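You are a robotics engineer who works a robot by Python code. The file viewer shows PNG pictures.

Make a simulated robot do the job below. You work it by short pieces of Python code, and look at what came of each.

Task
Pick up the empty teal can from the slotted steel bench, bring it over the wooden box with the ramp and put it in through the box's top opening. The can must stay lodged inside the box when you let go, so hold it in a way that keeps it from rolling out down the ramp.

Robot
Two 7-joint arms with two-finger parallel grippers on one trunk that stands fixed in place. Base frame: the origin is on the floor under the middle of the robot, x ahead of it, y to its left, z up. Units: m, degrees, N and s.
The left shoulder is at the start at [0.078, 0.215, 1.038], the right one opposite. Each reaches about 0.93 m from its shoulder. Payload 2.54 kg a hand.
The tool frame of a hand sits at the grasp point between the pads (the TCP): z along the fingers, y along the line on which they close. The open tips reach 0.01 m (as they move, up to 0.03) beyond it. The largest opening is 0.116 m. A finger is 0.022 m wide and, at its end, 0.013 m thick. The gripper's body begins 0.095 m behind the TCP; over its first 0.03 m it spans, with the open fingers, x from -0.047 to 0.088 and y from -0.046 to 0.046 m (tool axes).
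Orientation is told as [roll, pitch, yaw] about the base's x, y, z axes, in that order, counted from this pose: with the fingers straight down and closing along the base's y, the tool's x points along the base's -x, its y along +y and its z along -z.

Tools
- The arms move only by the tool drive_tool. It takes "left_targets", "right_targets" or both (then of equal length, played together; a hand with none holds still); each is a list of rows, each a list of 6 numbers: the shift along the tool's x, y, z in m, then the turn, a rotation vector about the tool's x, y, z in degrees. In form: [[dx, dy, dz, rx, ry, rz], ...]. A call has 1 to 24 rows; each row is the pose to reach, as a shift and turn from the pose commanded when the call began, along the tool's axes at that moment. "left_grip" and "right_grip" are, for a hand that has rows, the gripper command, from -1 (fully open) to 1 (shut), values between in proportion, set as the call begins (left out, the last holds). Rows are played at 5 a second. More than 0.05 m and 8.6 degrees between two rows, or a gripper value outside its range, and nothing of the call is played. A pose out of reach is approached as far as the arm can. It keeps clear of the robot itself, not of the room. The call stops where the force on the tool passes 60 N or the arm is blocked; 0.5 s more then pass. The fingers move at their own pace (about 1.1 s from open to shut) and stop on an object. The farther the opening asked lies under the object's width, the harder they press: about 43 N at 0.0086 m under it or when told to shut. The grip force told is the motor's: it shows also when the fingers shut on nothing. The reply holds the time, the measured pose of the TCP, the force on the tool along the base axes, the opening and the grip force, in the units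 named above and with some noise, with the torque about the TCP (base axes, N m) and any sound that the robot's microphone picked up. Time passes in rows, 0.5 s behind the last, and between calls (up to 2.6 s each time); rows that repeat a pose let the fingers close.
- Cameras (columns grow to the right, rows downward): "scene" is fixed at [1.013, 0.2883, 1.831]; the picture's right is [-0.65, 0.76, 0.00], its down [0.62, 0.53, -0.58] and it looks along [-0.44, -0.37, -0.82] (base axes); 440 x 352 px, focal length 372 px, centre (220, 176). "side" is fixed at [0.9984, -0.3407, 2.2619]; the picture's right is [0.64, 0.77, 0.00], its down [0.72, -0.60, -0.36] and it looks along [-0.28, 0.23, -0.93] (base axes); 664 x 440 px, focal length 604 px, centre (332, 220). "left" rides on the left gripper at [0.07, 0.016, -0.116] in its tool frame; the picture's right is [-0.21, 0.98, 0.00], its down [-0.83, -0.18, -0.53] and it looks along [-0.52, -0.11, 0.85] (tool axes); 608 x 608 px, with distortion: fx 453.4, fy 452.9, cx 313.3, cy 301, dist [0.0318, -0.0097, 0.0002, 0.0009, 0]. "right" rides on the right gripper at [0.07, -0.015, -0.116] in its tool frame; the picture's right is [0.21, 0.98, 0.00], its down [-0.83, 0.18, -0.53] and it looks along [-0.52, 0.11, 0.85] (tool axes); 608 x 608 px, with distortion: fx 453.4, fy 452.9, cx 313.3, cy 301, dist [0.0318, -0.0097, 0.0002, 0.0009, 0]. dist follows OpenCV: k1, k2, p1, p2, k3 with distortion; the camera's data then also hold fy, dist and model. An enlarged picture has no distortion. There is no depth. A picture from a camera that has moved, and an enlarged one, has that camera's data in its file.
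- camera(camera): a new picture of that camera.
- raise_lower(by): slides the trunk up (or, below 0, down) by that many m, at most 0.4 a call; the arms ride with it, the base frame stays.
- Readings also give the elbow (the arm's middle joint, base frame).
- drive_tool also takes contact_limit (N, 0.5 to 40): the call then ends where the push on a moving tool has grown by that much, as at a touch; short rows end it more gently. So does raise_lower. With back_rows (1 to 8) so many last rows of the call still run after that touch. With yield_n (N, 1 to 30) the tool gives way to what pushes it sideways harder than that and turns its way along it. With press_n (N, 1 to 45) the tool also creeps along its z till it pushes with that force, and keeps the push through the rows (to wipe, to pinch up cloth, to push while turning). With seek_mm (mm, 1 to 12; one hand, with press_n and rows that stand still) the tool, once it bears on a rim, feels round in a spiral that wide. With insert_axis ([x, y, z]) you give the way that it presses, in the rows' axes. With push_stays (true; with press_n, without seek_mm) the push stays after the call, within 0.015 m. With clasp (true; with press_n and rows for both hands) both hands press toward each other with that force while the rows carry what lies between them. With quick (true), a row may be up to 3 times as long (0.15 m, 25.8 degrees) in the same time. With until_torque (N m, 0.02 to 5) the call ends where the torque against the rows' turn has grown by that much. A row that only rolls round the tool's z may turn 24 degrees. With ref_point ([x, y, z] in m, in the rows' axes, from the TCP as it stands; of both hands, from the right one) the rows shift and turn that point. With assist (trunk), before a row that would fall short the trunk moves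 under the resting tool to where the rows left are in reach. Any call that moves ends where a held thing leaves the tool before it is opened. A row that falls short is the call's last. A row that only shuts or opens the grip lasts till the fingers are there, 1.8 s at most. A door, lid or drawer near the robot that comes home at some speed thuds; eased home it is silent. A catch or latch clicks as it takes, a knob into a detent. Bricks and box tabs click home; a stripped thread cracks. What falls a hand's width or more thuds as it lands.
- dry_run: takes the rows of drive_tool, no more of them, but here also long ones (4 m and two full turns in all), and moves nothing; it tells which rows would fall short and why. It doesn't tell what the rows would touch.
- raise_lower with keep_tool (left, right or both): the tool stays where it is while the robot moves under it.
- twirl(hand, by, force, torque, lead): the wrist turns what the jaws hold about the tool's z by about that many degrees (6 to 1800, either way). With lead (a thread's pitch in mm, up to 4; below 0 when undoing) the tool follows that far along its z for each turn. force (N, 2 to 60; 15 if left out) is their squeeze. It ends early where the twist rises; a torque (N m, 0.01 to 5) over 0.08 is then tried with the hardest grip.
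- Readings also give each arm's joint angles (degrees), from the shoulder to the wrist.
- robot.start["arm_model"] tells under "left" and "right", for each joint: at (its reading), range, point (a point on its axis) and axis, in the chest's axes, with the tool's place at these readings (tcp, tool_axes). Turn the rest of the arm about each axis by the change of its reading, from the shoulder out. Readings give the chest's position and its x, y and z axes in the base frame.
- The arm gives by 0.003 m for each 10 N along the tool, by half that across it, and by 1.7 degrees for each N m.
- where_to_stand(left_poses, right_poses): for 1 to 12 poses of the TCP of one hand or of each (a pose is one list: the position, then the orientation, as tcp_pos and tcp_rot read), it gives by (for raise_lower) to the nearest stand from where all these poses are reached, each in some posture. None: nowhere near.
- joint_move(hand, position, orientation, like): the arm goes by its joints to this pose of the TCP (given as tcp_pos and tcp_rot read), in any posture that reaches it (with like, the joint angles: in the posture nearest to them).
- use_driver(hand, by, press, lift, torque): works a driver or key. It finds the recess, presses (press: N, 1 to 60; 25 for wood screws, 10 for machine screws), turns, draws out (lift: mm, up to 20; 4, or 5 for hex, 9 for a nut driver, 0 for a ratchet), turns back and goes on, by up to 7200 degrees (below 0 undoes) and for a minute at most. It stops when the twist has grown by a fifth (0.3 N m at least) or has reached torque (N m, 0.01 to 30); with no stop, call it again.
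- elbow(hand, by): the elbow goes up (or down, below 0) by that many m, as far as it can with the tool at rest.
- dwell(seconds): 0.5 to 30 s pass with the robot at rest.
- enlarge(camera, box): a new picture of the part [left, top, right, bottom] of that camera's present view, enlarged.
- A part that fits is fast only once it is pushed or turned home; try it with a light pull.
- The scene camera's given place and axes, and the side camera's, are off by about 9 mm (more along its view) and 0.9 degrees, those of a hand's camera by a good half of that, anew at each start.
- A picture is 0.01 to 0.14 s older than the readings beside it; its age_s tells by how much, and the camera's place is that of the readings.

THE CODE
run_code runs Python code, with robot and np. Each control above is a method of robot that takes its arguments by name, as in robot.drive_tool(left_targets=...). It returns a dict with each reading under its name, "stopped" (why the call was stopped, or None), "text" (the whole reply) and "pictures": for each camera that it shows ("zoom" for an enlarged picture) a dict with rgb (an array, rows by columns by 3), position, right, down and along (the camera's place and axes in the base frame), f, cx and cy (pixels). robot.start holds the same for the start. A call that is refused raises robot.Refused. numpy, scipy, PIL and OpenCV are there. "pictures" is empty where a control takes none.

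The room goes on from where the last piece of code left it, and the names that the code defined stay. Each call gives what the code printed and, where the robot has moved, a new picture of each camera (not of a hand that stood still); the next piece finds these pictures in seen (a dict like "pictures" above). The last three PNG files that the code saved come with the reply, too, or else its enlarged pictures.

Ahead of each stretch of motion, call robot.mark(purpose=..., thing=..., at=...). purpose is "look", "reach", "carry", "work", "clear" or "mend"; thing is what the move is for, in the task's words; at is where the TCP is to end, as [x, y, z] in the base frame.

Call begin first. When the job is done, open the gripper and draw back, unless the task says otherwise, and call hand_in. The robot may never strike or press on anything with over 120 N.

Request:
begin()

```text
The code runs in /workdir/runs/start0.
time: 0.0
left_tcp_pos: [0.5262, 0.1792, 1.2675]
left_tcp_rot: [-0.1, 0.0, 0.0]
left_contact_force: [-0.3, -0.1, 0.7]
left_ft_torque: [0.0, -0.04, 0.0]
left_width: 0.1159
left_gripper_force: 0.1
left_joint angles: [153.9, 12.9, -139.2, 48.7, -29.1, 115.2, -158.5]
left_elbow: [0.2424, 0.2795, 1.3432]
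right_tcp_pos: [0.3418, -0.2221, 1.2652]
right_tcp_rot: [0.2, -0.1, 0.1]
right_contact_force: [-0.2, -0.6, 0.3]
right_ft_torque: [0.02, 0.01, 0.01]
right_width: 0.1162
right_gripper_force: 0.1
right_joint angles: [-0.8, 146.7, 44.2, 86.1, -26.5, 115.2, -142.9]
right_elbow: [0.0989, -0.3944, 1.3382]
trunk travel left (down, up): [-0.274, 0.015]
chest position: [0.0486, -0.0005, 1.0377]
chest axes: [[1.0, 0.0, 0.0], [0.0, 1.0, 0.0], [0.0, 0.0, 1.0]]
at 0 s; pictures: scene, right, left, side
```

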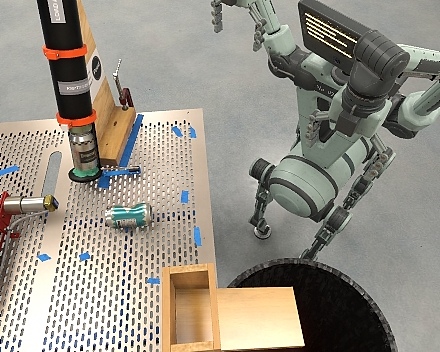

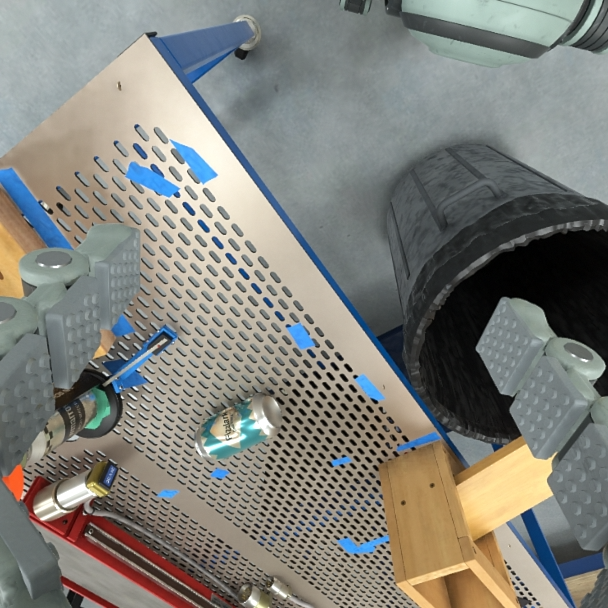

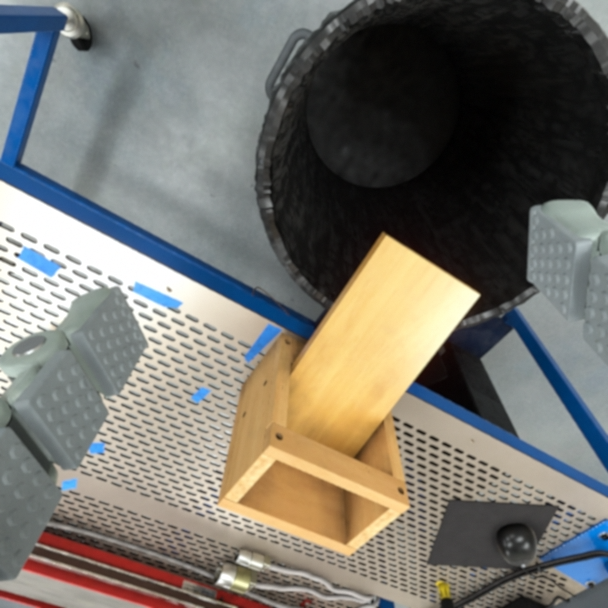

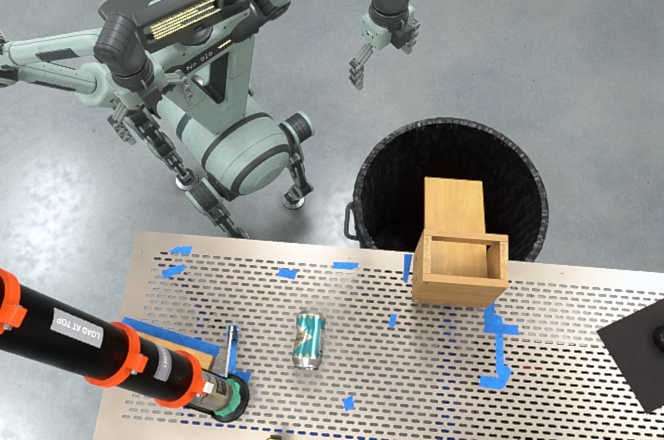

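```python
from PIL import Image
import cv2, json
S=robot.start
print(S.keys())
for k,p in S['pictures'].items():
    print(k,{a:(np.round(b,4).tolist() if a!='rgb' and not isinstance(b,str) else (b.shape if a=='rgb' else b)) for a,b in p.items()})
print(S['arm_model'])
z1=robot.enlarge(camera='side',box=[390,160,530,320])
z2=robot.enlarge(camera='scene',box=[150,255,310,352])
z3=robot.enlarge(camera='left',box=[200,300,440,570])
```

```text
dict_keys(['stopped', 'text', 'time', 'left_tcp_pos', 'left_tcp_rot', 'left_contact_force', 'left_ft_torque', 'left_width', 'left_gripper_force', 'left_joint angles', 'left_elbow', 'right_tcp_pos', 'right_tcp_rot', 'right_contact_force', 'right_ft_torque', 'right_width', 'right_gripper_force', 'right_joint angles', 'right_elbow', 'trunk travel left (down, up)', 'chest position', 'chest axes', 'pictures', 'arm_model'])
scene {'position': [1.013, 0.2883, 1.831], 'right': [-0.647, 0.7625, 0.0], 'down': [0.6236, 0.5291, -0.5754], 'along': [-0.4388, -0.3723, -0.8179], 'f': 372.3, 'cx': 220.0, 'cy': 176.0, 'age_s': 0.102, 'rgb': (352, 440, 3)}
right {'position': [0.2717, -0.2371, 1.3807], 'right': [-0.2151, 0.9766, 0.0022], 'down': [0.8246, 0.1804, 0.5363], 'along': [0.5233, 0.1172, -0.8441], 'f': 453.4, 'cx': 313.3, 'cy': 301.0, 'fy': 452.9, 'dist': [0.0318, -0.0097, 0.0002, 0.0009, 0.0], 'model': 'radial', 'age_s': 0.123, 'rgb': (608, 608, 3)}
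left {'position': [0.4551, 0.1944, 1.3838], 'right': [0.2136, 0.9769, 0.0007], 'down': [0.8254, -0.1808, 0.5349], 'along': [0.5226, -0.1137, -0.8449], 'f': 453.4, 'cx': 313.3, 'cy': 301.0, 'fy': 452.9, 'dist': [0.0318, -0.0097, 0.0002, 0.0009, 0.0], 'model': 'radial', 'age_s': 0.103, 'rgb': (608, 608, 3)}
side {'position': [0.9984, -0.3407, 2.2619], 'right': [0.6413, 0.7673, 0.0], 'down': [0.7158, -0.5983, -0.3601], 'along': [-0.2763, 0.2309, -0.9329], 'f': 604.4, 'cx': 332.0, 'cy': 220.0, 'age_s': 0.117, 'rgb': (440, 664, 3)}
{'left': {'at': [153.95, 12.91, -139.17, 48.72, -29.06, 115.16, -158.48], 'range': [[-66.0, 170.0], [-23.0, 147.0], [-147.0, 147.0], [2.0, 144.0], [-164.0, 164.0], [-115.0, 115.0], [-172.0, 172.0]], 'point': [[0.03, 0.1506, 0.0], [0.03, 0.215, 0.0], [0.075, 0.2385, 0.0919], [0.1947, 0.2805, 0.3025], [0.2829, 0.2562, 0.3647], [0.4774, 0.1795, 0.4633], [0.4775, 0.1795, 0.4083]], 'axis': [[0.0, -1.0, 0.0], [-0.8984, 0.0, 0.4392], [-0.4281, -0.2235, -0.8757], [0.5132, 0.7375, -0.4391], [-0.8415, 0.3315, -0.4266], [0.3665, 0.9304, 0.0002], [-0.0016, 0.0004, 1.0]], 'slides': [False, False, False, False, False, False, False], 'tcp': [0.4778, 0.1794, 0.2283], 'tool_axes': [[-1.0, -0.0004, -0.0016], [-0.0004, 1.0, -0.0004], [0.0016, -0.0004, -1.0]]}, 'right': {'at': [-0.8, 146.68, 44.22, 86.07, -26.51, 115.16, -142.94], 'range': [[-66.0, 170.0], [-23.0, 147.0], [-147.0, 147.0], [2.0, 144.0], [-164.0, 164.0], [-115.0, 115.0], [-172.0, 172.0]], 'point': [[0.03, -0.1506, 0.0], [0.03, -0.215, 0.0], [0.0312, -0.2727, 0.0877], [0.0485, -0.3956, 0.2999], [0.1262, -0.3482, 0.3628], [0.2929, -0.2225, 0.462], [0.2931, -0.2223, 0.407]], 'axis': [[0.0, -1.0, 0.0], [-0.9999, 0.0, 0.014], [0.0117, -0.5493, 0.8355], [-0.6919, 0.5988, 0.4034], [0.7211, 0.5438, 0.4294], [-0.6022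, 0.7983, 0.0003], [0.0035, 0.0031, -1.0]], 'slides': [False, False, False, False, False, False, False], 'tcp': [0.2938, -0.2218, 0.2271], 'tool_axes': [[-1.0, 0.0006, -0.0035], [0.0006, 1.0, 0.0031], [0.0035, 0.0031, -1.0]]}}
at 0 s; pictures: 002_zoom.png, 003_zoom.png, 004_zoom.png
```

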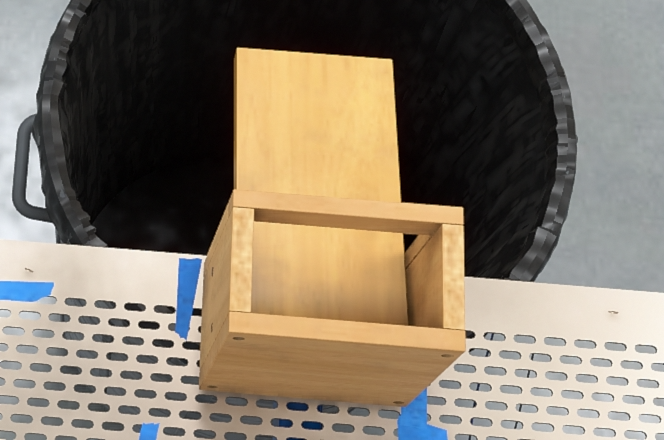

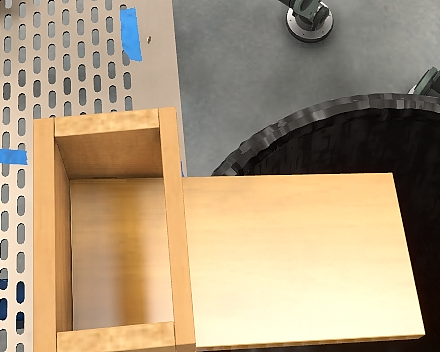

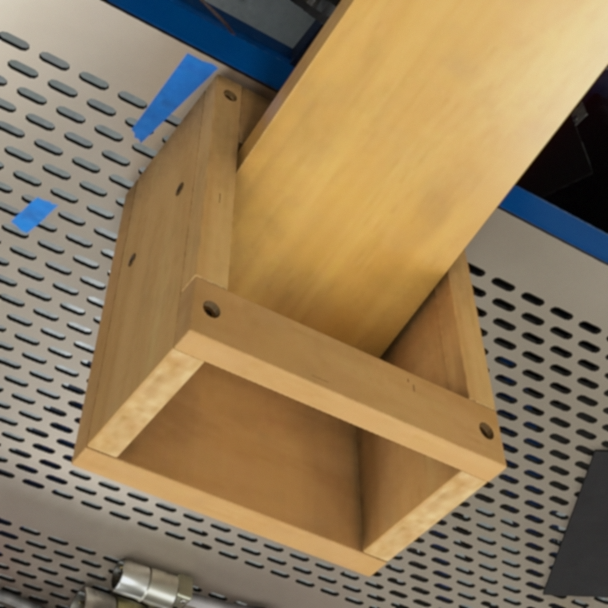

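```python
z4=robot.enlarge(camera='side',box=[255,305,365,378])
z5=robot.enlarge(camera='scene',box=[90,186,165,246])
z6=robot.enlarge(camera='right',box=[180,370,300,490])
for z in (z1,z2,z3,z4,z5,z6):
    p=z['pictures']['zoom']
    print({a:(np.round(b,4).tolist() if a!='rgb' and not isinstance(b,str) else (b.shape if a=='rgb' else b)) for a,b in p.items()})
```

```text
{'position': [0.9984, -0.3407, 2.2619], 'right': [0.6413, 0.7673, 0.0], 'down': [0.7158, -0.5983, -0.3601], 'along': [-0.2763, 0.2309, -0.9329], 'f': 1662.2, 'cx': -20.0, 'cy': 165.0, 'age_s': 0.117, 'rgb': (440, 664, 3)}
{'position': [1.013, 0.2883, 1.831], 'right': [-0.647, 0.7625, 0.0], 'down': [0.6236, 0.5291, -0.5754], 'along': [-0.4388, -0.3723, -0.8179], 'f': 1023.8, 'cx': 192.5, 'cy': -132.0, 'age_s': 0.102, 'rgb': (352, 440, 3)}
{'position': [0.4551, 0.1944, 1.3838], 'right': [0.2136, 0.9769, 0.0007], 'down': [0.8254, -0.1808, 0.5349], 'along': [0.5226, -0.1137, -0.8449], 'f': 1030.5, 'cx': 288.9, 'cy': 2.1, 'age_s': 0.103, 'rgb': (608, 608, 3)}
{'position': [0.9984, -0.3407, 2.2619], 'right': [0.6413, 0.7673, 0.0], 'down': [0.7158, -0.5983, -0.3601], 'along': [-0.2763, 0.2309, -0.9329], 'f': 3643.2, 'cx': 464.6, 'cy': -512.3, 'age_s': 0.117, 'rgb': (440, 664, 3)}
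{'position': [1.013, 0.2883, 1.831], 'right': [-0.647, 0.7625, 0.0], 'down': [0.6236, 0.5291, -0.5754], 'along': [-0.4388, -0.3723, -0.8179], 'f': 2184.2, 'cx': 762.7, 'cy': -58.7, 'age_s': 0.102, 'rgb': (352, 440, 3)}
{'position': [0.2717, -0.2371, 1.3807], 'right': [-0.2151, 0.9766, 0.0022], 'down': [0.8246, 0.1804, 0.5363], 'along': [0.5233, 0.1172, -0.8441], 'f': 2303.8, 'cx': 675.6, 'cy': -349.1, 'age_s': 0.123, 'rgb': (608, 608, 3)}
at 0 s; pictures: 005_zoom.png, 006_zoom.png, 007_zoom.png
```

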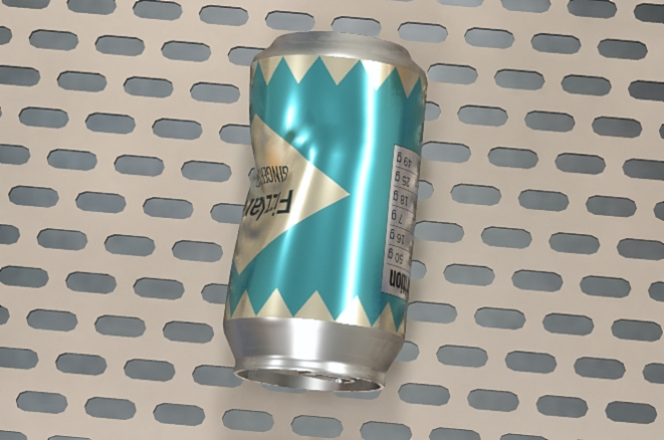

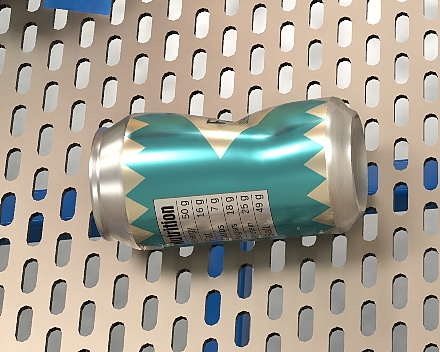

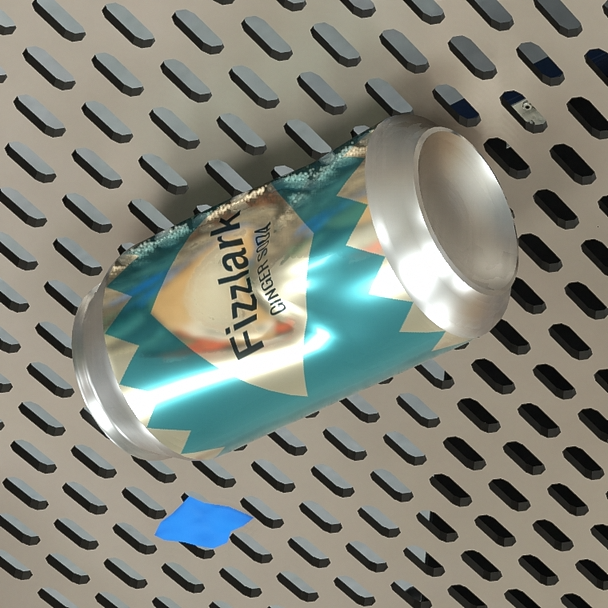

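```python
from scipy.spatial.transform import Rotation as Rot
from scipy.optimize import least_squares
def cam(z): return z['pictures']['zoom']
def ray(p,uv):
    u,v=uv
    if 'dist' in p and p['dist'] is not None:
        K=np.array([[p['f'],0,p['cx']],[0,p.get('fy',p['f']),p['cy']],[0,0,1.]])
        x,y=cv2.undistortPoints(np.array([[[u,v]]],float),K,np.array(p['dist'],float))[0,0]
    else:
        x=(u-p['cx'])/p['f'];y=(v-p['cy'])/p['f']
    d=np.array(p['right'])*x+np.array(p['down'])*y+np.array(p['along'])
    return np.array(p['position'],float),d/np.linalg.norm(d)
def proj(p,X):
    X=np.atleast_2d(X)-np.array(p['position'])
    c=np.stack([X@np.array(p['right']),X@np.array(p['down']),X@np.array(p['along'])],1)
    if 'dist' in p and p['dist'] is not None:
        K=np.array([[p['f'],0,p['cx']],[0,p.get('fy',p['f']),p['cy']],[0,0,1.]])
        return cv2.projectPoints(c,np.zeros(3),np.zeros(3),K,np.array(p['dist'],float))[0][:,0]
    return np.stack([p['cx']+p['f']*c[:,0]/c[:,2],p['cy']+p['f']*c[:,1]/c[:,2]],1)
def tri(obs):
    A=np.zeros((3,3));b=np.zeros(3);rs=[ray(p,uv) for p,uv in obs]
    for o,d in rs:
        M=np.eye(3)-np.outer(d,d);A+=M;b+=M@o
    X=np.linalg.solve(A,b)
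    return X,[round(float(np.linalg.norm(np.cross(X-o,d)))*1000,1) for o,d in rs]
def onz(p,uv,z):
    o,d=ray(p,uv);return o+d*(z-o[2])/d[2]
P=S['pictures']
pts={
'FL':[(cam(z1),(233,190)),(cam(z2),(176,107)),(cam(z3),(186,329))],
'FR':[(cam(z1),(464,207)),(cam(z2),(195,346)),(cam(z3),(505,466))],
'BR':[(cam(z1),(465,350)),(cam(z3),(372,574))],
'BL':[(cam(z1),(229,332)),(cam(z2),(34,119)),(cam(z3),(73,461))],
'rampL':[(cam(z1),(237,47)),(cam(z2),(392,173)),(P['left'],(385,234))],
'rampR':[(cam(z1),(393,59)),(cam(z2),(425,334)),(P['left'],(480,295))],
}
for k,o in pts.items():
    X,e=tri(o);print(k,X.round(4),e)
for k in P:
    im=Image.fromarray(P[k]['rgb']);im.resize((im.width*2,im.height*2),Image.LANCZOS).save(f'{k}_x2.png')
```

```text
FL [0.7897 0.0813 1.0879] [2.1, 3.9, 4.5]
FR [0.9104 0.2026 1.0917] [2.2, 2.0, 3.6]
BR [0.9864 0.124  1.0929] [1.7, 1.7]
BL [0.8674 0.0047 1.0874] [0.9, 4.0, 4.6]
rampL [0.6671 0.229  0.9357] [3.4, 2.7, 2.3]
rampR [0.763  0.3237 0.9411] [2.6, 1.6, 1.6]
at 0 s; pictures: right_x2.png, left_x2.png, side_x2.png
```

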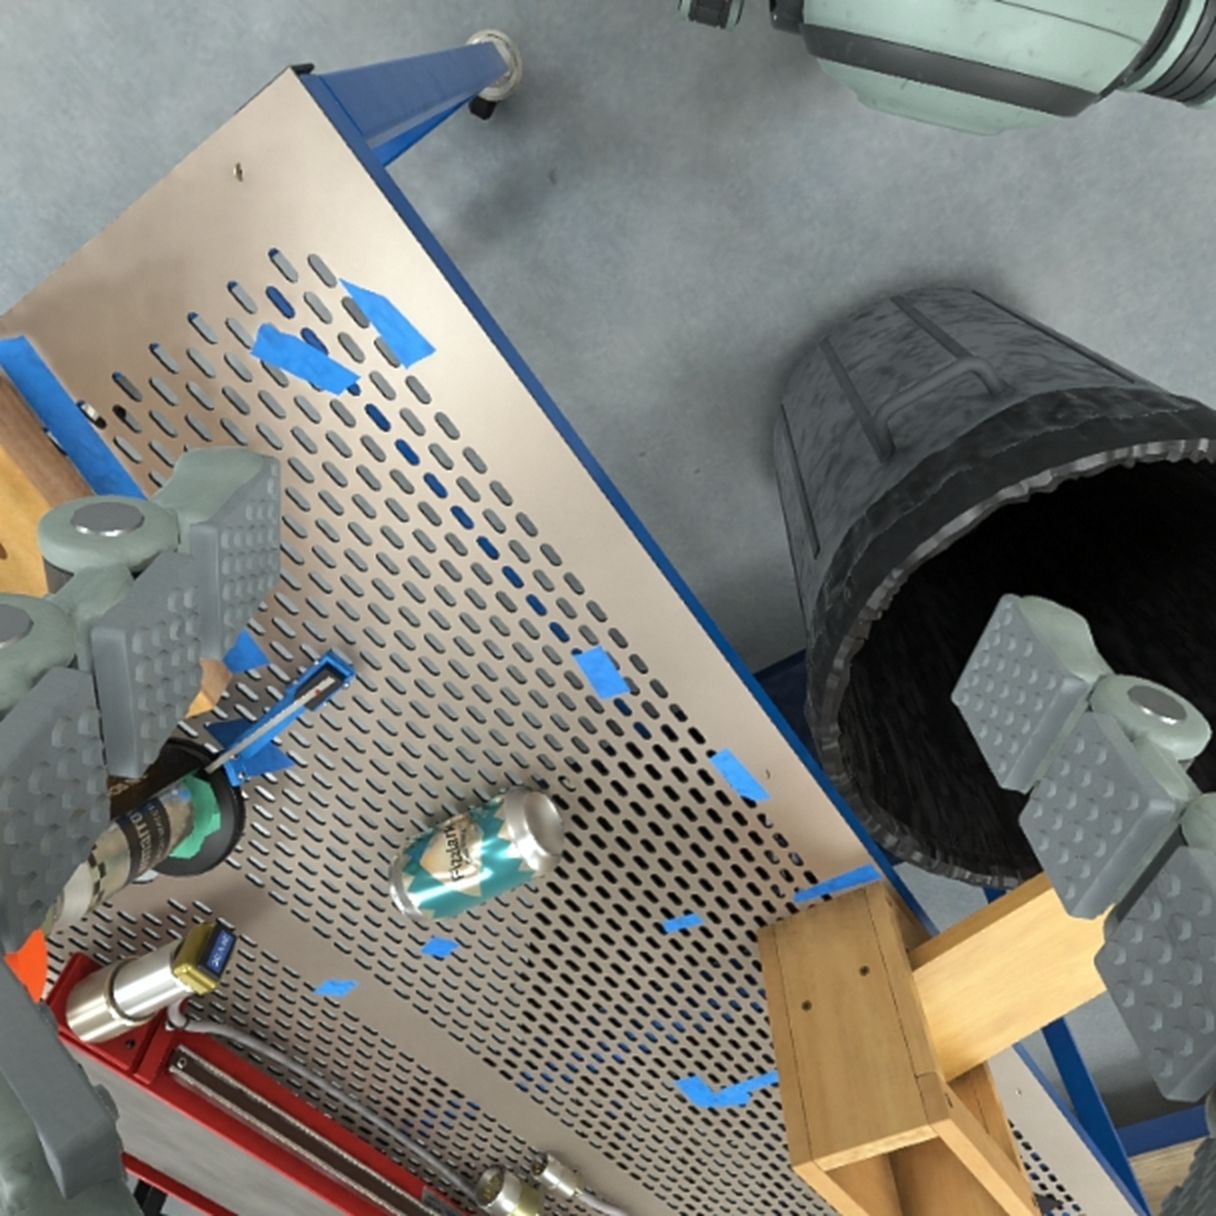

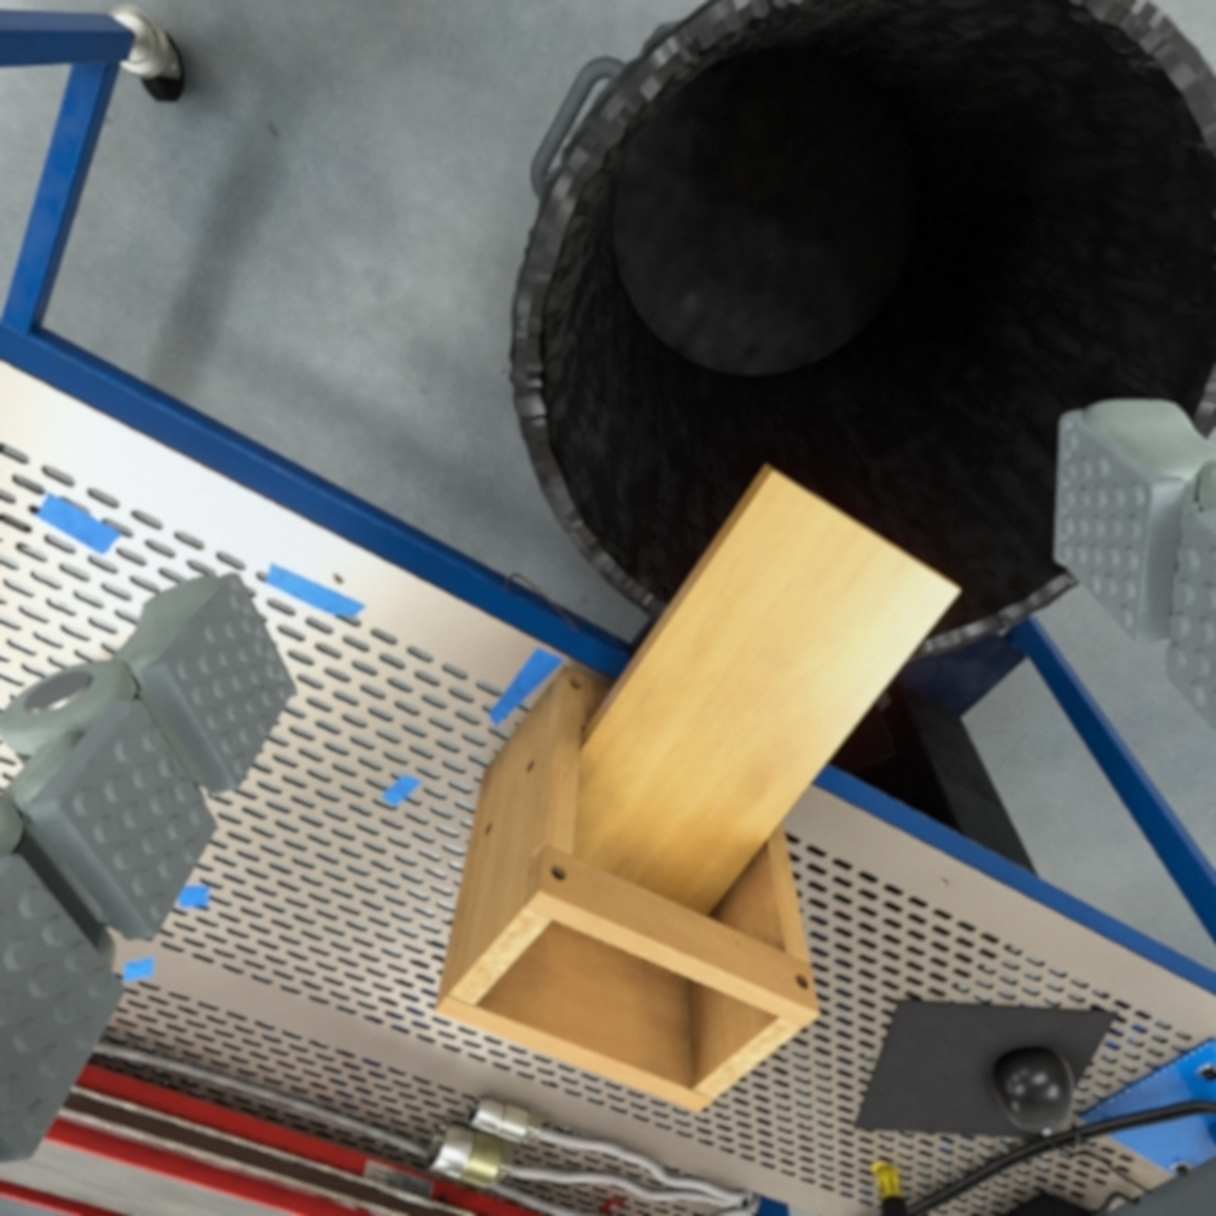

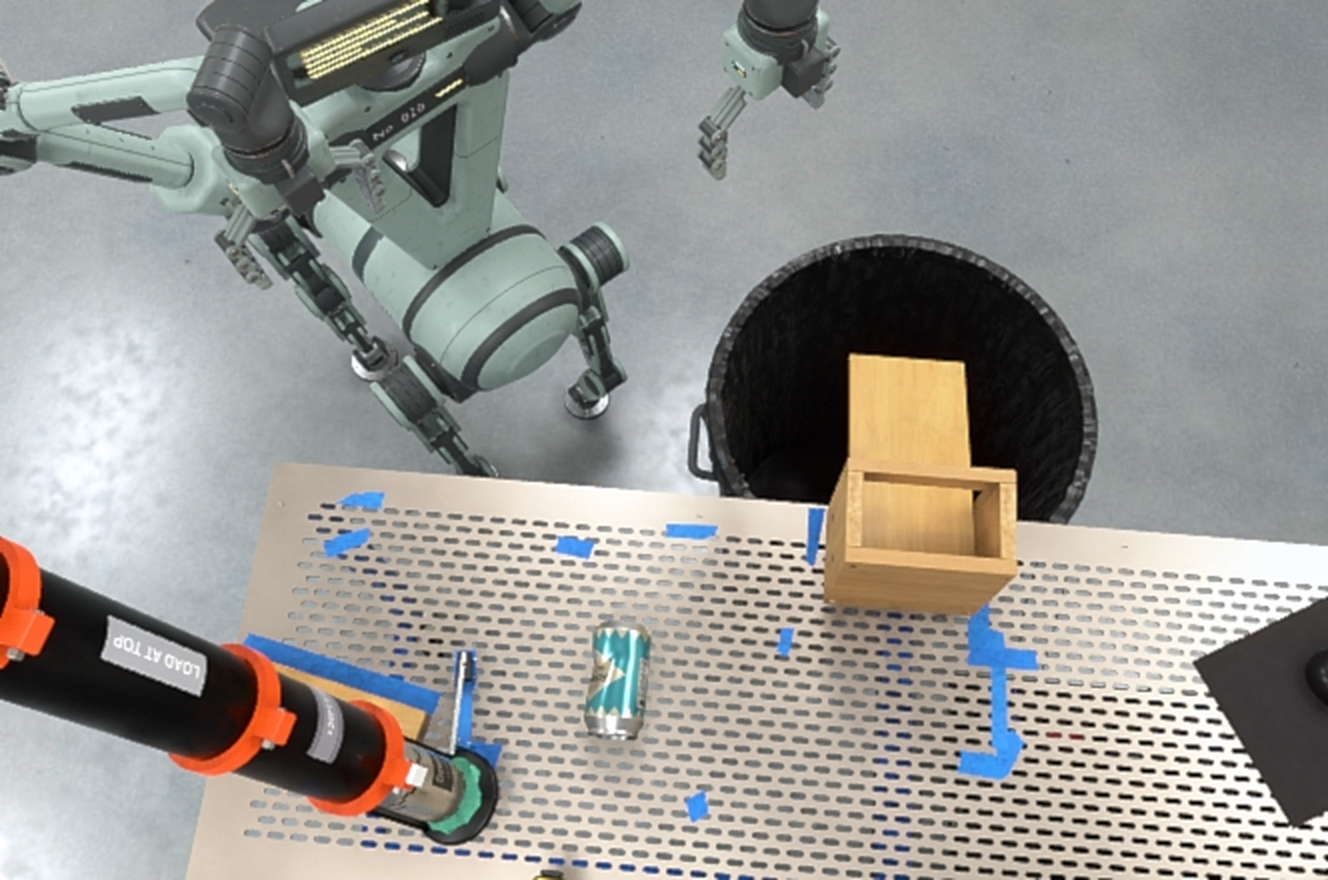

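```python
z7=robot.enlarge(camera='right',box=[365,418,555,608])
z8=robot.enlarge(camera='side',box=[405,226,525,312])
z9=robot.enlarge(camera='scene',box=[140,258,257,352])
```

```text
at 0 s; pictures: 008_zoom.png, 009_zoom.png, 010_zoom.png
```

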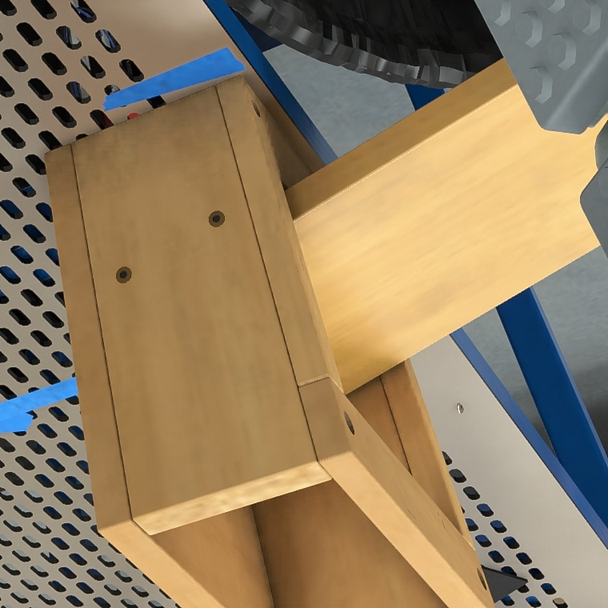

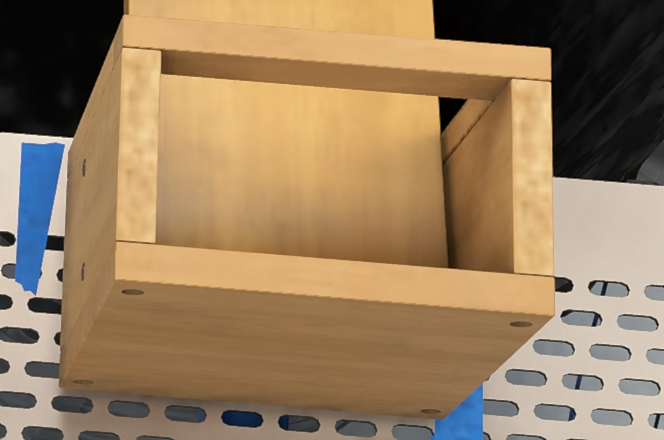

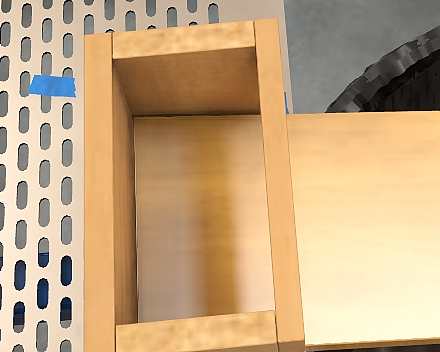

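```python
from scipy import ndimage as ndi
def blobs(p):
    h=cv2.cvtColor(p['rgb'],cv2.COLOR_RGB2HSV)
    m=(h[...,0]>98)&(h[...,0]<115)&(h[...,1]>130)&(h[...,2]>150)
    m=ndi.binary_opening(m,np.ones((2,2)))
    l,n=ndi.label(m);out=[]
    for i in range(1,n+1):
        ys,xs=np.nonzero(l==i)
        if len(ys)>25: out.append((xs.mean(),ys.mean(),len(ys)))
    return out
for k in P:
    print(k)
    for b in blobs(P[k]):
        print('  ',np.round(b,1),onz(P[k],b[:2],0.88).round(3))
print(tri([(cam(z8),(59,386)),(cam(z7),(45,154)),(cam(z3),(131,187))]))
print(tri([(cam(z7),(243,74)),(cam(z3),(219,74))]))
```

```text
scene
   [176.8 131.1  48. ] [ 0.455 -0.378  0.88 ]
   [192.6 132.6  35. ] [ 0.426 -0.332  0.88 ]
   [125.2 161.2  26. ] [ 0.655 -0.415  0.88 ]
   [  8.3 169.8  83. ] [ 0.917 -0.67   0.88 ]
   [116.1 172.5  74. ] [ 0.704 -0.402  0.88 ]
   [184.3 196.5  69. ] [ 0.63  -0.177  0.88 ]
   [197.1 236.3  86. ] [ 0.702 -0.06   0.88 ]
   [ 84.3 256.   52. ] [ 0.943 -0.254  0.88 ]
   [ 43.1 257.2  52. ] [ 1.018 -0.336  0.88 ]
   [153.1 280.4  44. ] [ 0.87  -0.062  0.88 ]
right
   [195.2  73.7 120. ] [ 0.348 -0.339  0.88 ]
   [195.4 162.7 640. ] [ 0.435 -0.332  0.88 ]
   [150.9 179.6 834. ] [ 0.464 -0.379  0.88 ]
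   [  31.9  207.8 1468. ] [ 0.527 -0.51   0.88 ]
   [122.5 326.5 235. ] [ 0.677 -0.41   0.88 ]
   [300.6 336.  361. ] [ 0.642 -0.172  0.88 ]
   [168.3 332.4  57. ] [ 0.674 -0.35   0.88 ]
   [142.2 349.9  49. ] [ 0.712 -0.384  0.88 ]
   [130.4 376.5 453. ] [ 0.766 -0.399  0.88 ]
   [368.7 387.6 288. ] [ 0.714 -0.054  0.88 ]
   [419.9 440.9 240. ] [0.808 0.059 0.88 ]
   [340.3 460.9  89. ] [ 0.883 -0.055  0.88 ]
   [219.1 473.2 103. ] [ 0.958 -0.25   0.88 ]
   [167.3 493.2  89. ] [ 1.032 -0.334  0.88 ]
   [361. 545. 389.] [1.117 0.046 0.88 ]
left
   [  20.7  113.1 1197. ] [ 0.478 -0.119  0.88 ]
   [ 38.5 261.5 453. ] [ 0.638 -0.193  0.88 ]
   [156.2 296.3 370. ] [ 0.716 -0.072  0.88 ]
   [262.4 340.8 384. ] [0.816 0.043 0.88 ]
   [199.8 394.5 113. ] [ 0.893 -0.076  0.88 ]
   [ 96.3 448.  109. ] [ 0.969 -0.281  0.88 ]
   [ 68.9 484.   92. ] [ 1.044 -0.369  0.88 ]
   [587.9 539.8 752. ] [1.412 0.526 0.88 ]
   [584.7 569.6 724. ] [1.522 0.529 0.88 ]
side
   [182.  249.9 103. ] [ 0.417 -0.325  0.88 ]
   [406.6 266.  118. ] [0.793 0.062 0.88 ]
   [344.8 265.2 118. ] [ 0.697 -0.049  0.88 ]
   [172.7 270.6 154. ] [ 0.445 -0.372  0.88 ]
   [286.8 273.  118. ] [ 0.624 -0.167  0.88 ]
   [ 496.9  348.2 1152. ] [1.068 0.088 0.88 ]
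   [392.1 320.3  55. ] [ 0.868 -0.051  0.88 ]
   [173.9 336.6 831. ] [ 0.577 -0.458  0.88 ]
   [232.3 359.  152. ] [ 0.702 -0.386  0.88 ]
   [243.1 375.   84. ] [ 0.746 -0.388  0.88 ]
   [348.1 402.9  88. ] [ 0.942 -0.247  0.88 ]
(array([0.86558322, 0.00526869, 0.8966263 ]), [3.6, 4.5, 4.1])
(array([0.79056088, 0.08043696, 0.89517983]), [5.8, 5.8])
at 0 s; pictures: none, as the robot has not moved
```

```python
names=['scene','side','left','right']
def corr(p,c):
    q=dict(p);R=Rot.from_rotvec(c[3:6]).as_matrix()
    q['position']=np.array(p['position'])+c[:3]
    for a in('right','down','along'): q[a]=R@np.array(p[a])
    return q
Z={'z1':('side',cam(z1)),'z2':('scene',cam(z2)),'z3':('left',cam(z3)),'z4':('side',cam(z4)),'z5':('scene',cam(z5)),'z6':('right',cam(z6)),'z7':('right',cam(z7)),'z8':('side',cam(z8)),'z9':('scene',cam(z9))}
for k in names: Z[k]=(k,P[k])
tapes=[{'scene':(176.8,131.1),'right':(150.9,179.6),'side':(172.7,270.6)},
{'scene':(192.6,132.6),'right':(195.4,162.7),'side':(182,249.9)},
{'scene':(184.3,196.5),'right':(300.6,336),'side':(286.8,273),'left':(38.5,261.5)},
{'scene':(197.1,236.3),'right':(368.7,387.6),'side':(344.8,265.2),'left':(156.2,296.3)},
{'scene':(84.3,256),'right':(219.1,473.2),'side':(348.1,402.9)},
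{'scene':(43.1,257.2),'right':(167.3,493.2),'left':(68.9,484)},
{'scene':(153.1,280.4),'right':(340.3,460.9),'side':(392.1,320.3),'left':(199.8,394.5)}]
tapes=[{k:(v[0]+.5,v[1]+.5) for k,v in t.items()} for t in tapes]
# box frame: u along the long side (L->R), v from back to front (ramp side)
boxobs={
'FL':{'z8':(123,14),'z9':(277,18),'z3':(186,329),'z7':(352,452)},
'FR':{'z8':(551,47),'z3':(505,466)},
'BR':{'z8':(554,315),'z3':(372,574)},
'BL':{'z8':(115,278),'z9':(84,35),'z3':(73,461),'z7':(98,529)},
'iFL':{'z8':(161,50),'z9':(256,46),'z3':(203,362),'z7':(332,479)},
'iFR':{'z8':(511,79),'z9':(275,310),'z3':(460,471)},
'iBR':{'z8':(514,273),'z9':(116,325),'z3':(362,551)},
'iBL':{'z8':(156,243),'z9':(112,59),'z3':(117,457),'z7':(150,535)},
'bBL':{'z8':(59,386),'z7':(45,154),'z3':(131,187)},
'bFL':{'z7':(243,74),'z3':(219,74)}}
def boxpts(b):
    cx,cy,yaw,zt,zb,L,W,l,w=b
    u=np.array([np.cos(yaw),np.sin(yaw),0]);v=np.array([-np.sin(yaw),np.cos(yaw),0]);c=np.array([cx,cy,zt]);d=np.array([0,0,zb-zt])
    return {'FL':c-u*L/2+v*W/2,'FR':c+u*L/2+v*W/2,'BR':c+u*L/2-v*W/2,'BL':c-u*L/2-v*W/2,
    'iFL':c-u*l/2+v*w/2,'iFR':c+u*l/2+v*w/2,'iBR':c+u*l/2-v*w/2,'iBL':c-u*l/2-v*w/2,'bBL':c-u*L/2-v*W/2+d,'bFL':c-u*L/2+v*W/2+d}
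def res(x):
    C={k:x[6*i:6*i+6] for i,k in enumerate(names)};b=x[24:33];T=x[33:].reshape(-1,2);r=[]
    bp=boxpts(b)
    for k,o in boxobs.items():
        for zn,uv in o.items():
            cn,p=Z[zn];r+=list((proj(corr(p,C[cn]),bp[k])[0]-uv)/p['f']*P[cn]['f']/0.4)
    for t,o in zip(T,tapes):
        for zn,uv in o.items():
            cn,p=Z[zn];r+=list((proj(corr(p,C[cn]),[t[0],t[1],b[4]])[0]-uv)/0.6)
    for k in names:
        s=1 if k in('scene','side') else 0.55
        r+=list(C[k][:3]/(0.006*s))+list(C[k][3:]/np.radians(0.52*s))
    return np.array(r)
x0=np.r_[np.zeros(24),0.888,0.103,np.radians(45),1.09,0.895,0.17,0.11,0.14,0.08,np.array([onz(P['right'],t['right'],0.895)[:2] for t in tapes]).ravel()]
sol=least_squares(res,x0,x_scale=0.01)
x=sol.x;C={k:x[6*i:6*i+6] for i,k in enumerate(names)};box=x[24:33]
sd=np.sqrt(np.diag(np.linalg.inv(sol.jac.T@sol.jac)))
print(np.sqrt(np.mean(sol.fun**2)),np.abs(sol.fun).max())
for k in names: print(k,(C[k][:3]*1000).round(1),np.degrees(C[k][3:]).round(2))
print(box.round(4),np.degrees(box[2]),sd[24:33].round(4))
def cz(zn): return corr(Z[zn][1],C[Z[zn][0]])
u=np.array([np.cos(box[2]),np.sin(box[2]),0]);v=np.array([-u[1],u[0],0]);bc=np.array([box[0],box[1],0])
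def tobox(X): return np.array([(X-bc)@u,(X-bc)@v,X[2]])
def T(o):
    X,e=tri([(cz(k),uv) for k,uv in o.items()]);return X.round(4),tobox(X).round(4),e
print('bar bottom',T({'z7':(330,377),'z3':(197,277)}))
print('screw1',T({'z7':(217,218),'z3':(180,189),'z8':(84,168)}))
print('screw2',T({'z7':(124,274),'z3':(132,260),'z8':(83,271)}))
print('rampL',T({'z1':(237,47),'z2':(392,173),'left':(385,234)}))
print('rampR',T({'z1':(393,59),'z2':(425,334),'left':(480,295)}))
def onplane(p,uv,X0,n):
    o,d=ray(p,uv);return o+d*((X0-o)@n)/(d@n)
print('ramp back-left',tobox(onplane(cz('z9'),(134,116),bc-u*box[7]/2,u)),tobox(onplane(cz('z9'),(134,116),bc-v*box[8]/2,v)))
for uv in[(134,116),(200,115),(260,115),(290,114),(439,112)]: print(tobox(onplane(cz('z9'),uv,bc-u*0.068,u)).round(4))
for uv in[(294,219),(400,155),(515,86)]: print(tobox(onplane(cz('z7'),uv,bc-u*0.068,u)).round(4))
print('can tip of diamond',T({'z4':(349,194),'z5':(221,159),'z6':(307,395)}))
```

```text
0.9514377794623345 5.261690673891867
scene [-0.9  6.9  6. ] [-0.88 -0.13 -0.15]
side [ 0.2  2.5 -7. ] [-0.37  0.01  0.15]
left [ 4.2 -1.8 -7.7] [-0.56  0.37  0.36]
right [-4.  -1.1  8. ] [-0.14 -0.28 -0.37]
[0.887  0.0988 0.7905 1.0833 0.9001 0.1705 0.1089 0.1392 0.0801] 45.29365934011866 [0.0028 0.0025 0.0033 0.0032 0.004  0.0009 0.0006 0.0008 0.0005]
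bar bottom (array([0.7896, 0.0774, 1.0531]), array([-0.0837,  0.0542,  1.0531]), [0.2, 0.2])
screw1 (array([0.809 , 0.0554, 0.9698]), array([-0.0857,  0.0249,  0.9698]), [0.4, 0.6, 0.3])
screw2 (array([0.8439, 0.0206, 0.9805]), array([-0.0859, -0.0244,  0.9805]), [0.5, 0.6, 0.2])
rampL (array([0.6656, 0.2221, 0.9304]), array([-0.0681,  0.2441,  0.9304]), [1.0, 1.0, 0.5])
rampR (array([0.7612, 0.3176, 0.9326]), array([0.067 , 0.2433, 0.9326]), [1.0, 0.9, 0.5])
ramp back-left [-0.06961095 -0.03842075  0.98799742] [-0.07509153 -0.04003606  0.97234295]
[-0.068  -0.0379  0.9926]
[-0.068   0.0019  0.9834]
[-0.068   0.0388  0.9732]
[-0.068   0.0576  0.9699]
[-0.068   0.1536  0.9473]
[-0.068   0.0548  0.971 ]
[-0.068   0.1097  0.9594]
[-0.068   0.168   0.9472]
can tip of diamond (array([ 0.795 , -0.2303,  0.9632]), array([-0.2986, -0.1662,  0.9632]), [0.1, 0.3, 0.2])
at 0 s; pictures: none, as the robot has not moved
```

```python
rings={'stand':{'z6':[(430,129),(415,160),(422,210),(450,260),(495,292),(517,265),(512,210),(480,155),(450,132)],'z5':[(352,112),(349,140),(352,180),(360,213),(367,190),(367,150),(360,120)]},
'lb':{'z4':[(252,63),(290,56),(340,56),(390,64),(425,80)],'z6':[(369,135),(366,190),(385,260),(420,315),(460,339)],'z5':[(328,98),(328,150),(331,200),(337,233)]},
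'lt':{'z4':[(224,320),(270,317),(320,320),(370,327),(404,336)],'z5':[(130,118),(122,150),(124,200),(138,247)],'z6':[(115,262),(103,310),(112,370),(145,425),(190,458)]},
'rim':{'z4':[(235,372),(385,385),(340,391),(280,387)],'z5':[(100,128),(90,160),(92,200),(103,238)],'z6':[(100,282),(75,320),(76,370),(100,420),(140,457)]}}
def circ(c,a,r,n=360):
    a=a/np.linalg.norm(a);e1=np.cross(a,[0.1,0.2,1]);e1/=np.linalg.norm(e1);e2=np.cross(a,e1);t=np.linspace(0,2*np.pi,n)
    return c+r*(np.outer(np.cos(t),e1)+np.outer(np.sin(t),e2))
def canrings(x):
    a=np.array([np.cos(x[3])*np.cos(x[4]),np.sin(x[3])*np.cos(x[4]),np.sin(x[4])]);c=x[:3]
    return {'stand':circ(c,a,x[5],1500),'lb':circ(c+a*x[6],a,x[7],1500),'lt':circ(c+a*x[8],a,x[7],1500),'rim':circ(c+a*x[9],a,x[10],1500)},a
def rc(x):
    R,_=canrings(x);r=[]
    for k,o in rings.items():
        for zn,l in o.items():
            q=proj(cz(zn),R[k])
            for uv in l: r.append(np.min(np.linalg.norm(q-uv,axis=1)))
    return np.array(r)
s=least_squares(rc,[0.76,-0.19,0.933,-0.78,0,0.024,0.01,0.033,0.105,0.122,0.027],x_scale=0.01,diff_step=None,loss='soft_l1',f_scale=2)
cx_=s.x;print(cx_.round(4),np.degrees(cx_[3:5]),np.sqrt(np.mean(s.fun**2)))
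R,ca=canrings(cx_)
ims=[]
for zn in('z4','z5','z6'):
    im=Z[zn][1]['rgb'].copy()
    for k in R: cv2.polylines(im,[proj(cz(zn),R[k]).astype(np.int32)],True,(255,0,0),1)
    ims.append(np.pad(im,((0,608-im.shape[0]),(0,0),(0,0))))
Image.fromarray(np.hstack(ims)).save('canfit.png')
g1=robot.enlarge(camera='side',box=[320,0,450,100]);Image.fromarray(cam(g1)['rgb']).save('g1.png')
g2=robot.enlarge(camera='scene',box=[195,0,295,80]);Image.fromarray(cam(g2)['rgb']).save('g2.png')
```

```text
[ 0.7468 -0.1959  0.9325 -0.7778 -0.0023  0.0241  0.0106  0.0333  0.1031
  0.1199  0.0271] [-44.56714423  -0.13288392] 1.1814144911763547
at 0 s; pictures: canfit.png, g1.png, g2.png
```

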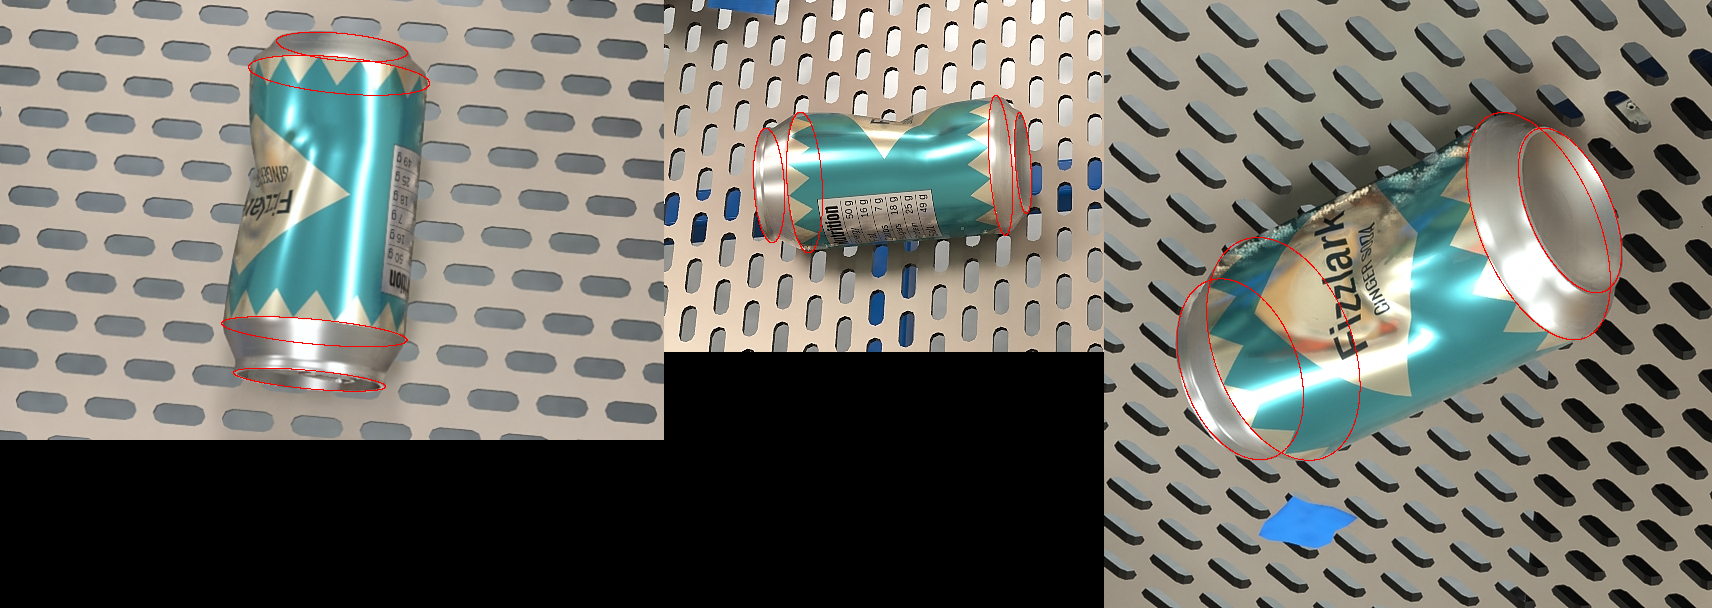

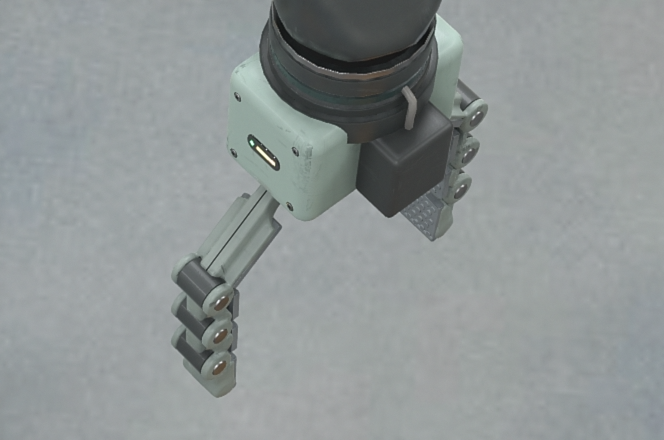

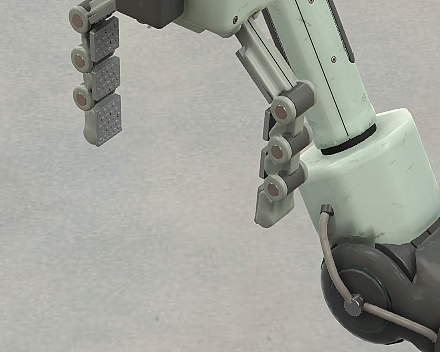

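```python
AM=S['arm_model']['left'];chest=np.array(S['chest position'])
q0=np.array(AM['at']);lim=np.array(AM['range'])
def fk(q,ch=None):
    ch=chest if ch is None else ch
    R=np.eye(3);t=np.zeros(3);pts=[]
    for i in range(7):
        p=np.array(AM['point'][i]);a=np.array(AM['axis'][i]);a=a/np.linalg.norm(a)
        pts.append(R@p+t+ch)
        Ri=Rot.from_rotvec(a*np.radians(q[i]-q0[i])).as_matrix()
        t=t+R@(p-Ri@p);R=R@Ri
    return R@np.array(AM['tcp'])+t+ch,R@np.array(AM['tool_axes']).T,np.array(pts)
for e in(2,8,15,20,25,30,40):
    q=q0.copy();q[3]=e;_,_,pp=fk(q);print(e,np.linalg.norm(pp[5]-pp[1]).round(4),end='; ')
R0=np.diag([-1.,1,-1])
def rpy2R(r): return Rot.from_euler('xyz',r,degrees=True).as_matrix()@R0
def R2rpy(R): return Rot.from_matrix(R@R0.T).as_euler('xyz',degrees=True)
def ik(p,R,qi,w=0.0003):
    def f(q):
        a,b,_=fk(q);return np.r_[(a-p)*10,Rot.from_matrix(b@R.T).as_rotvec(),(q-qi)*w*0.1]
    s=least_squares(f,np.clip(qi,lim[:,0]+.01,lim[:,1]-.01),bounds=(lim[:,0],lim[:,1]))
    return s.x,np.linalg.norm(s.fun[:3])/10,np.degrees(np.linalg.norm(s.fun[3:6]))
Rl=rpy2R(S['left_tcp_rot']);pl=np.array(S['left_tcp_pos'])
print()
for sgn,l in((1,[(531,206.5),(528.5,280),(570,317.5),(576,245)]),(-1,[(118,288.5),(148,344),(111,395),(74,334),(67.5,351.5),(107,412.5),(67.5,467.5),(20,402.5)])):
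    for uv in l: print(sgn,(Rl.T@(onplane(P['left'],uv,pl+Rl[:,1]*0.058*sgn,Rl[:,1])-pl)).round(4))
canb=cx_[:3].copy();ca=np.array([ca[0],ca[1],0]);ca/=np.linalg.norm(ca);up=np.array([0,0,1.])
def grasp(al,d=0.023,off=0.008):
    al=np.radians(al);z=ca*np.cos(al)-up*np.sin(al);xx=ca*np.sin(al)+up*np.cos(al)
    R=np.stack([xx,np.cross(z,xx),z],1);return canb+ca*d-z*off,R
def place(al,vlow,zlow,tau,delta,d=0.023,off=0.008,ulow=0,Lc=0.121):
    # pose of the TCP for a can whose lower end centre is at (ulow,vlow,zlow), top tilted by tau to the front
    al=np.radians(al);a=-up;h=Rot.from_rotvec(up*np.radians(delta)).apply(-v)
    z=a*np.cos(al)+h*np.sin(al);xx=a*np.sin(al)-h*np.cos(al)
    Rt=Rot.from_rotvec(-u*np.radians(tau)).as_matrix()
    R=Rt@np.stack([xx,np.cross(z,xx),z],1);a=Rt@a
    return bc+u*ulow+v*vlow+up*zlow-a*(Lc-d)-R[:,2]*off,R
sh=chest+np.array(AM['point'][1])
for al in(48,52,55,58):
    p,R=grasp(al);print('al',al,'pick',np.linalg.norm(p-0.235*R[:,2]-sh).round(4))
    for dl in(5,10,15,20):
        o=[]
        for (vl,zl,ta) in((0,1.105,10),(-0.002,1.05,7),(-0.004,0.988,4)):
            p,R=place(al,vl,zl,ta,dl);o.append(np.linalg.norm(p-0.235*R[:,2]-sh).round(4))
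        print('   delta',dl,o)
```

```text
2 0.6906; 8 0.6911; 15 0.6893; 20 0.6864; 25 0.6823; 30 0.6768; 40 0.662; 
1 [ 0.0211  0.058  -0.0111]
1 [ 0.0005  0.058  -0.0115]
1 [ 0.0037  0.058  -0.0336]
1 [ 0.0213  0.058  -0.0331]
-1 [ 0.0145 -0.058   0.0031]
-1 [-0.0077 -0.058   0.0035]
-1 [-0.0038 -0.058  -0.0242]
-1 [ 0.0173 -0.058  -0.0238]
-1 [ 0.0158 -0.058  -0.029 ]
-1 [-0.0055 -0.058  -0.029 ]
-1 [-0.0025 -0.058  -0.0486]
-1 [ 0.0177 -0.058  -0.048 ]
al 48 pick 0.6532
   delta 5 [np.float64(0.7037), np.float64(0.6956), np.float64(0.6887)]
   delta 10 [np.float64(0.6947), np.float64(0.6866), np.float64(0.6796)]
   delta 15 [np.float64(0.6872), np.float64(0.6789), np.float64(0.6718)]
   delta 20 [np.float64(0.681), np.float64(0.6727), np.float64(0.6655)]
al 52 pick 0.667
   delta 5 [np.float64(0.6918), np.float64(0.6841), np.float64(0.6776)]
   delta 10 [np.float64(0.6822), np.float64(0.6743), np.float64(0.6677)]
   delta 15 [np.float64(0.674), np.float64(0.666), np.float64(0.6594)]
   delta 20 [np.float64(0.6674), np.float64(0.6593), np.float64(0.6526)]
al 55 pick 0.6778
   delta 5 [np.float64(0.6834), np.float64(0.6759), np.float64(0.6698)]
   delta 10 [np.float64(0.6733), np.float64(0.6657), np.float64(0.6594)]
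   delta 15 [np.float64(0.6646), np.float64(0.6569), np.float64(0.6506)]
   delta 20 [np.float64(0.6576), np.float64(0.6498), np.float64(0.6434)]
al 58 pick 0.6889
   delta 5 [np.float64(0.6754), np.float64(0.6682), np.float64(0.6624)]
   delta 10 [np.float64(0.6648), np.float64(0.6574), np.float64(0.6515)]
   delta 15 [np.float64(0.6557), np.float64(0.6483), np.float64(0.6423)]
   delta 20 [np.float64(0.6484), np.float64(0.6408), np.float64(0.6348)]
at 0 s; pictures: none, as the robot has not moved
```

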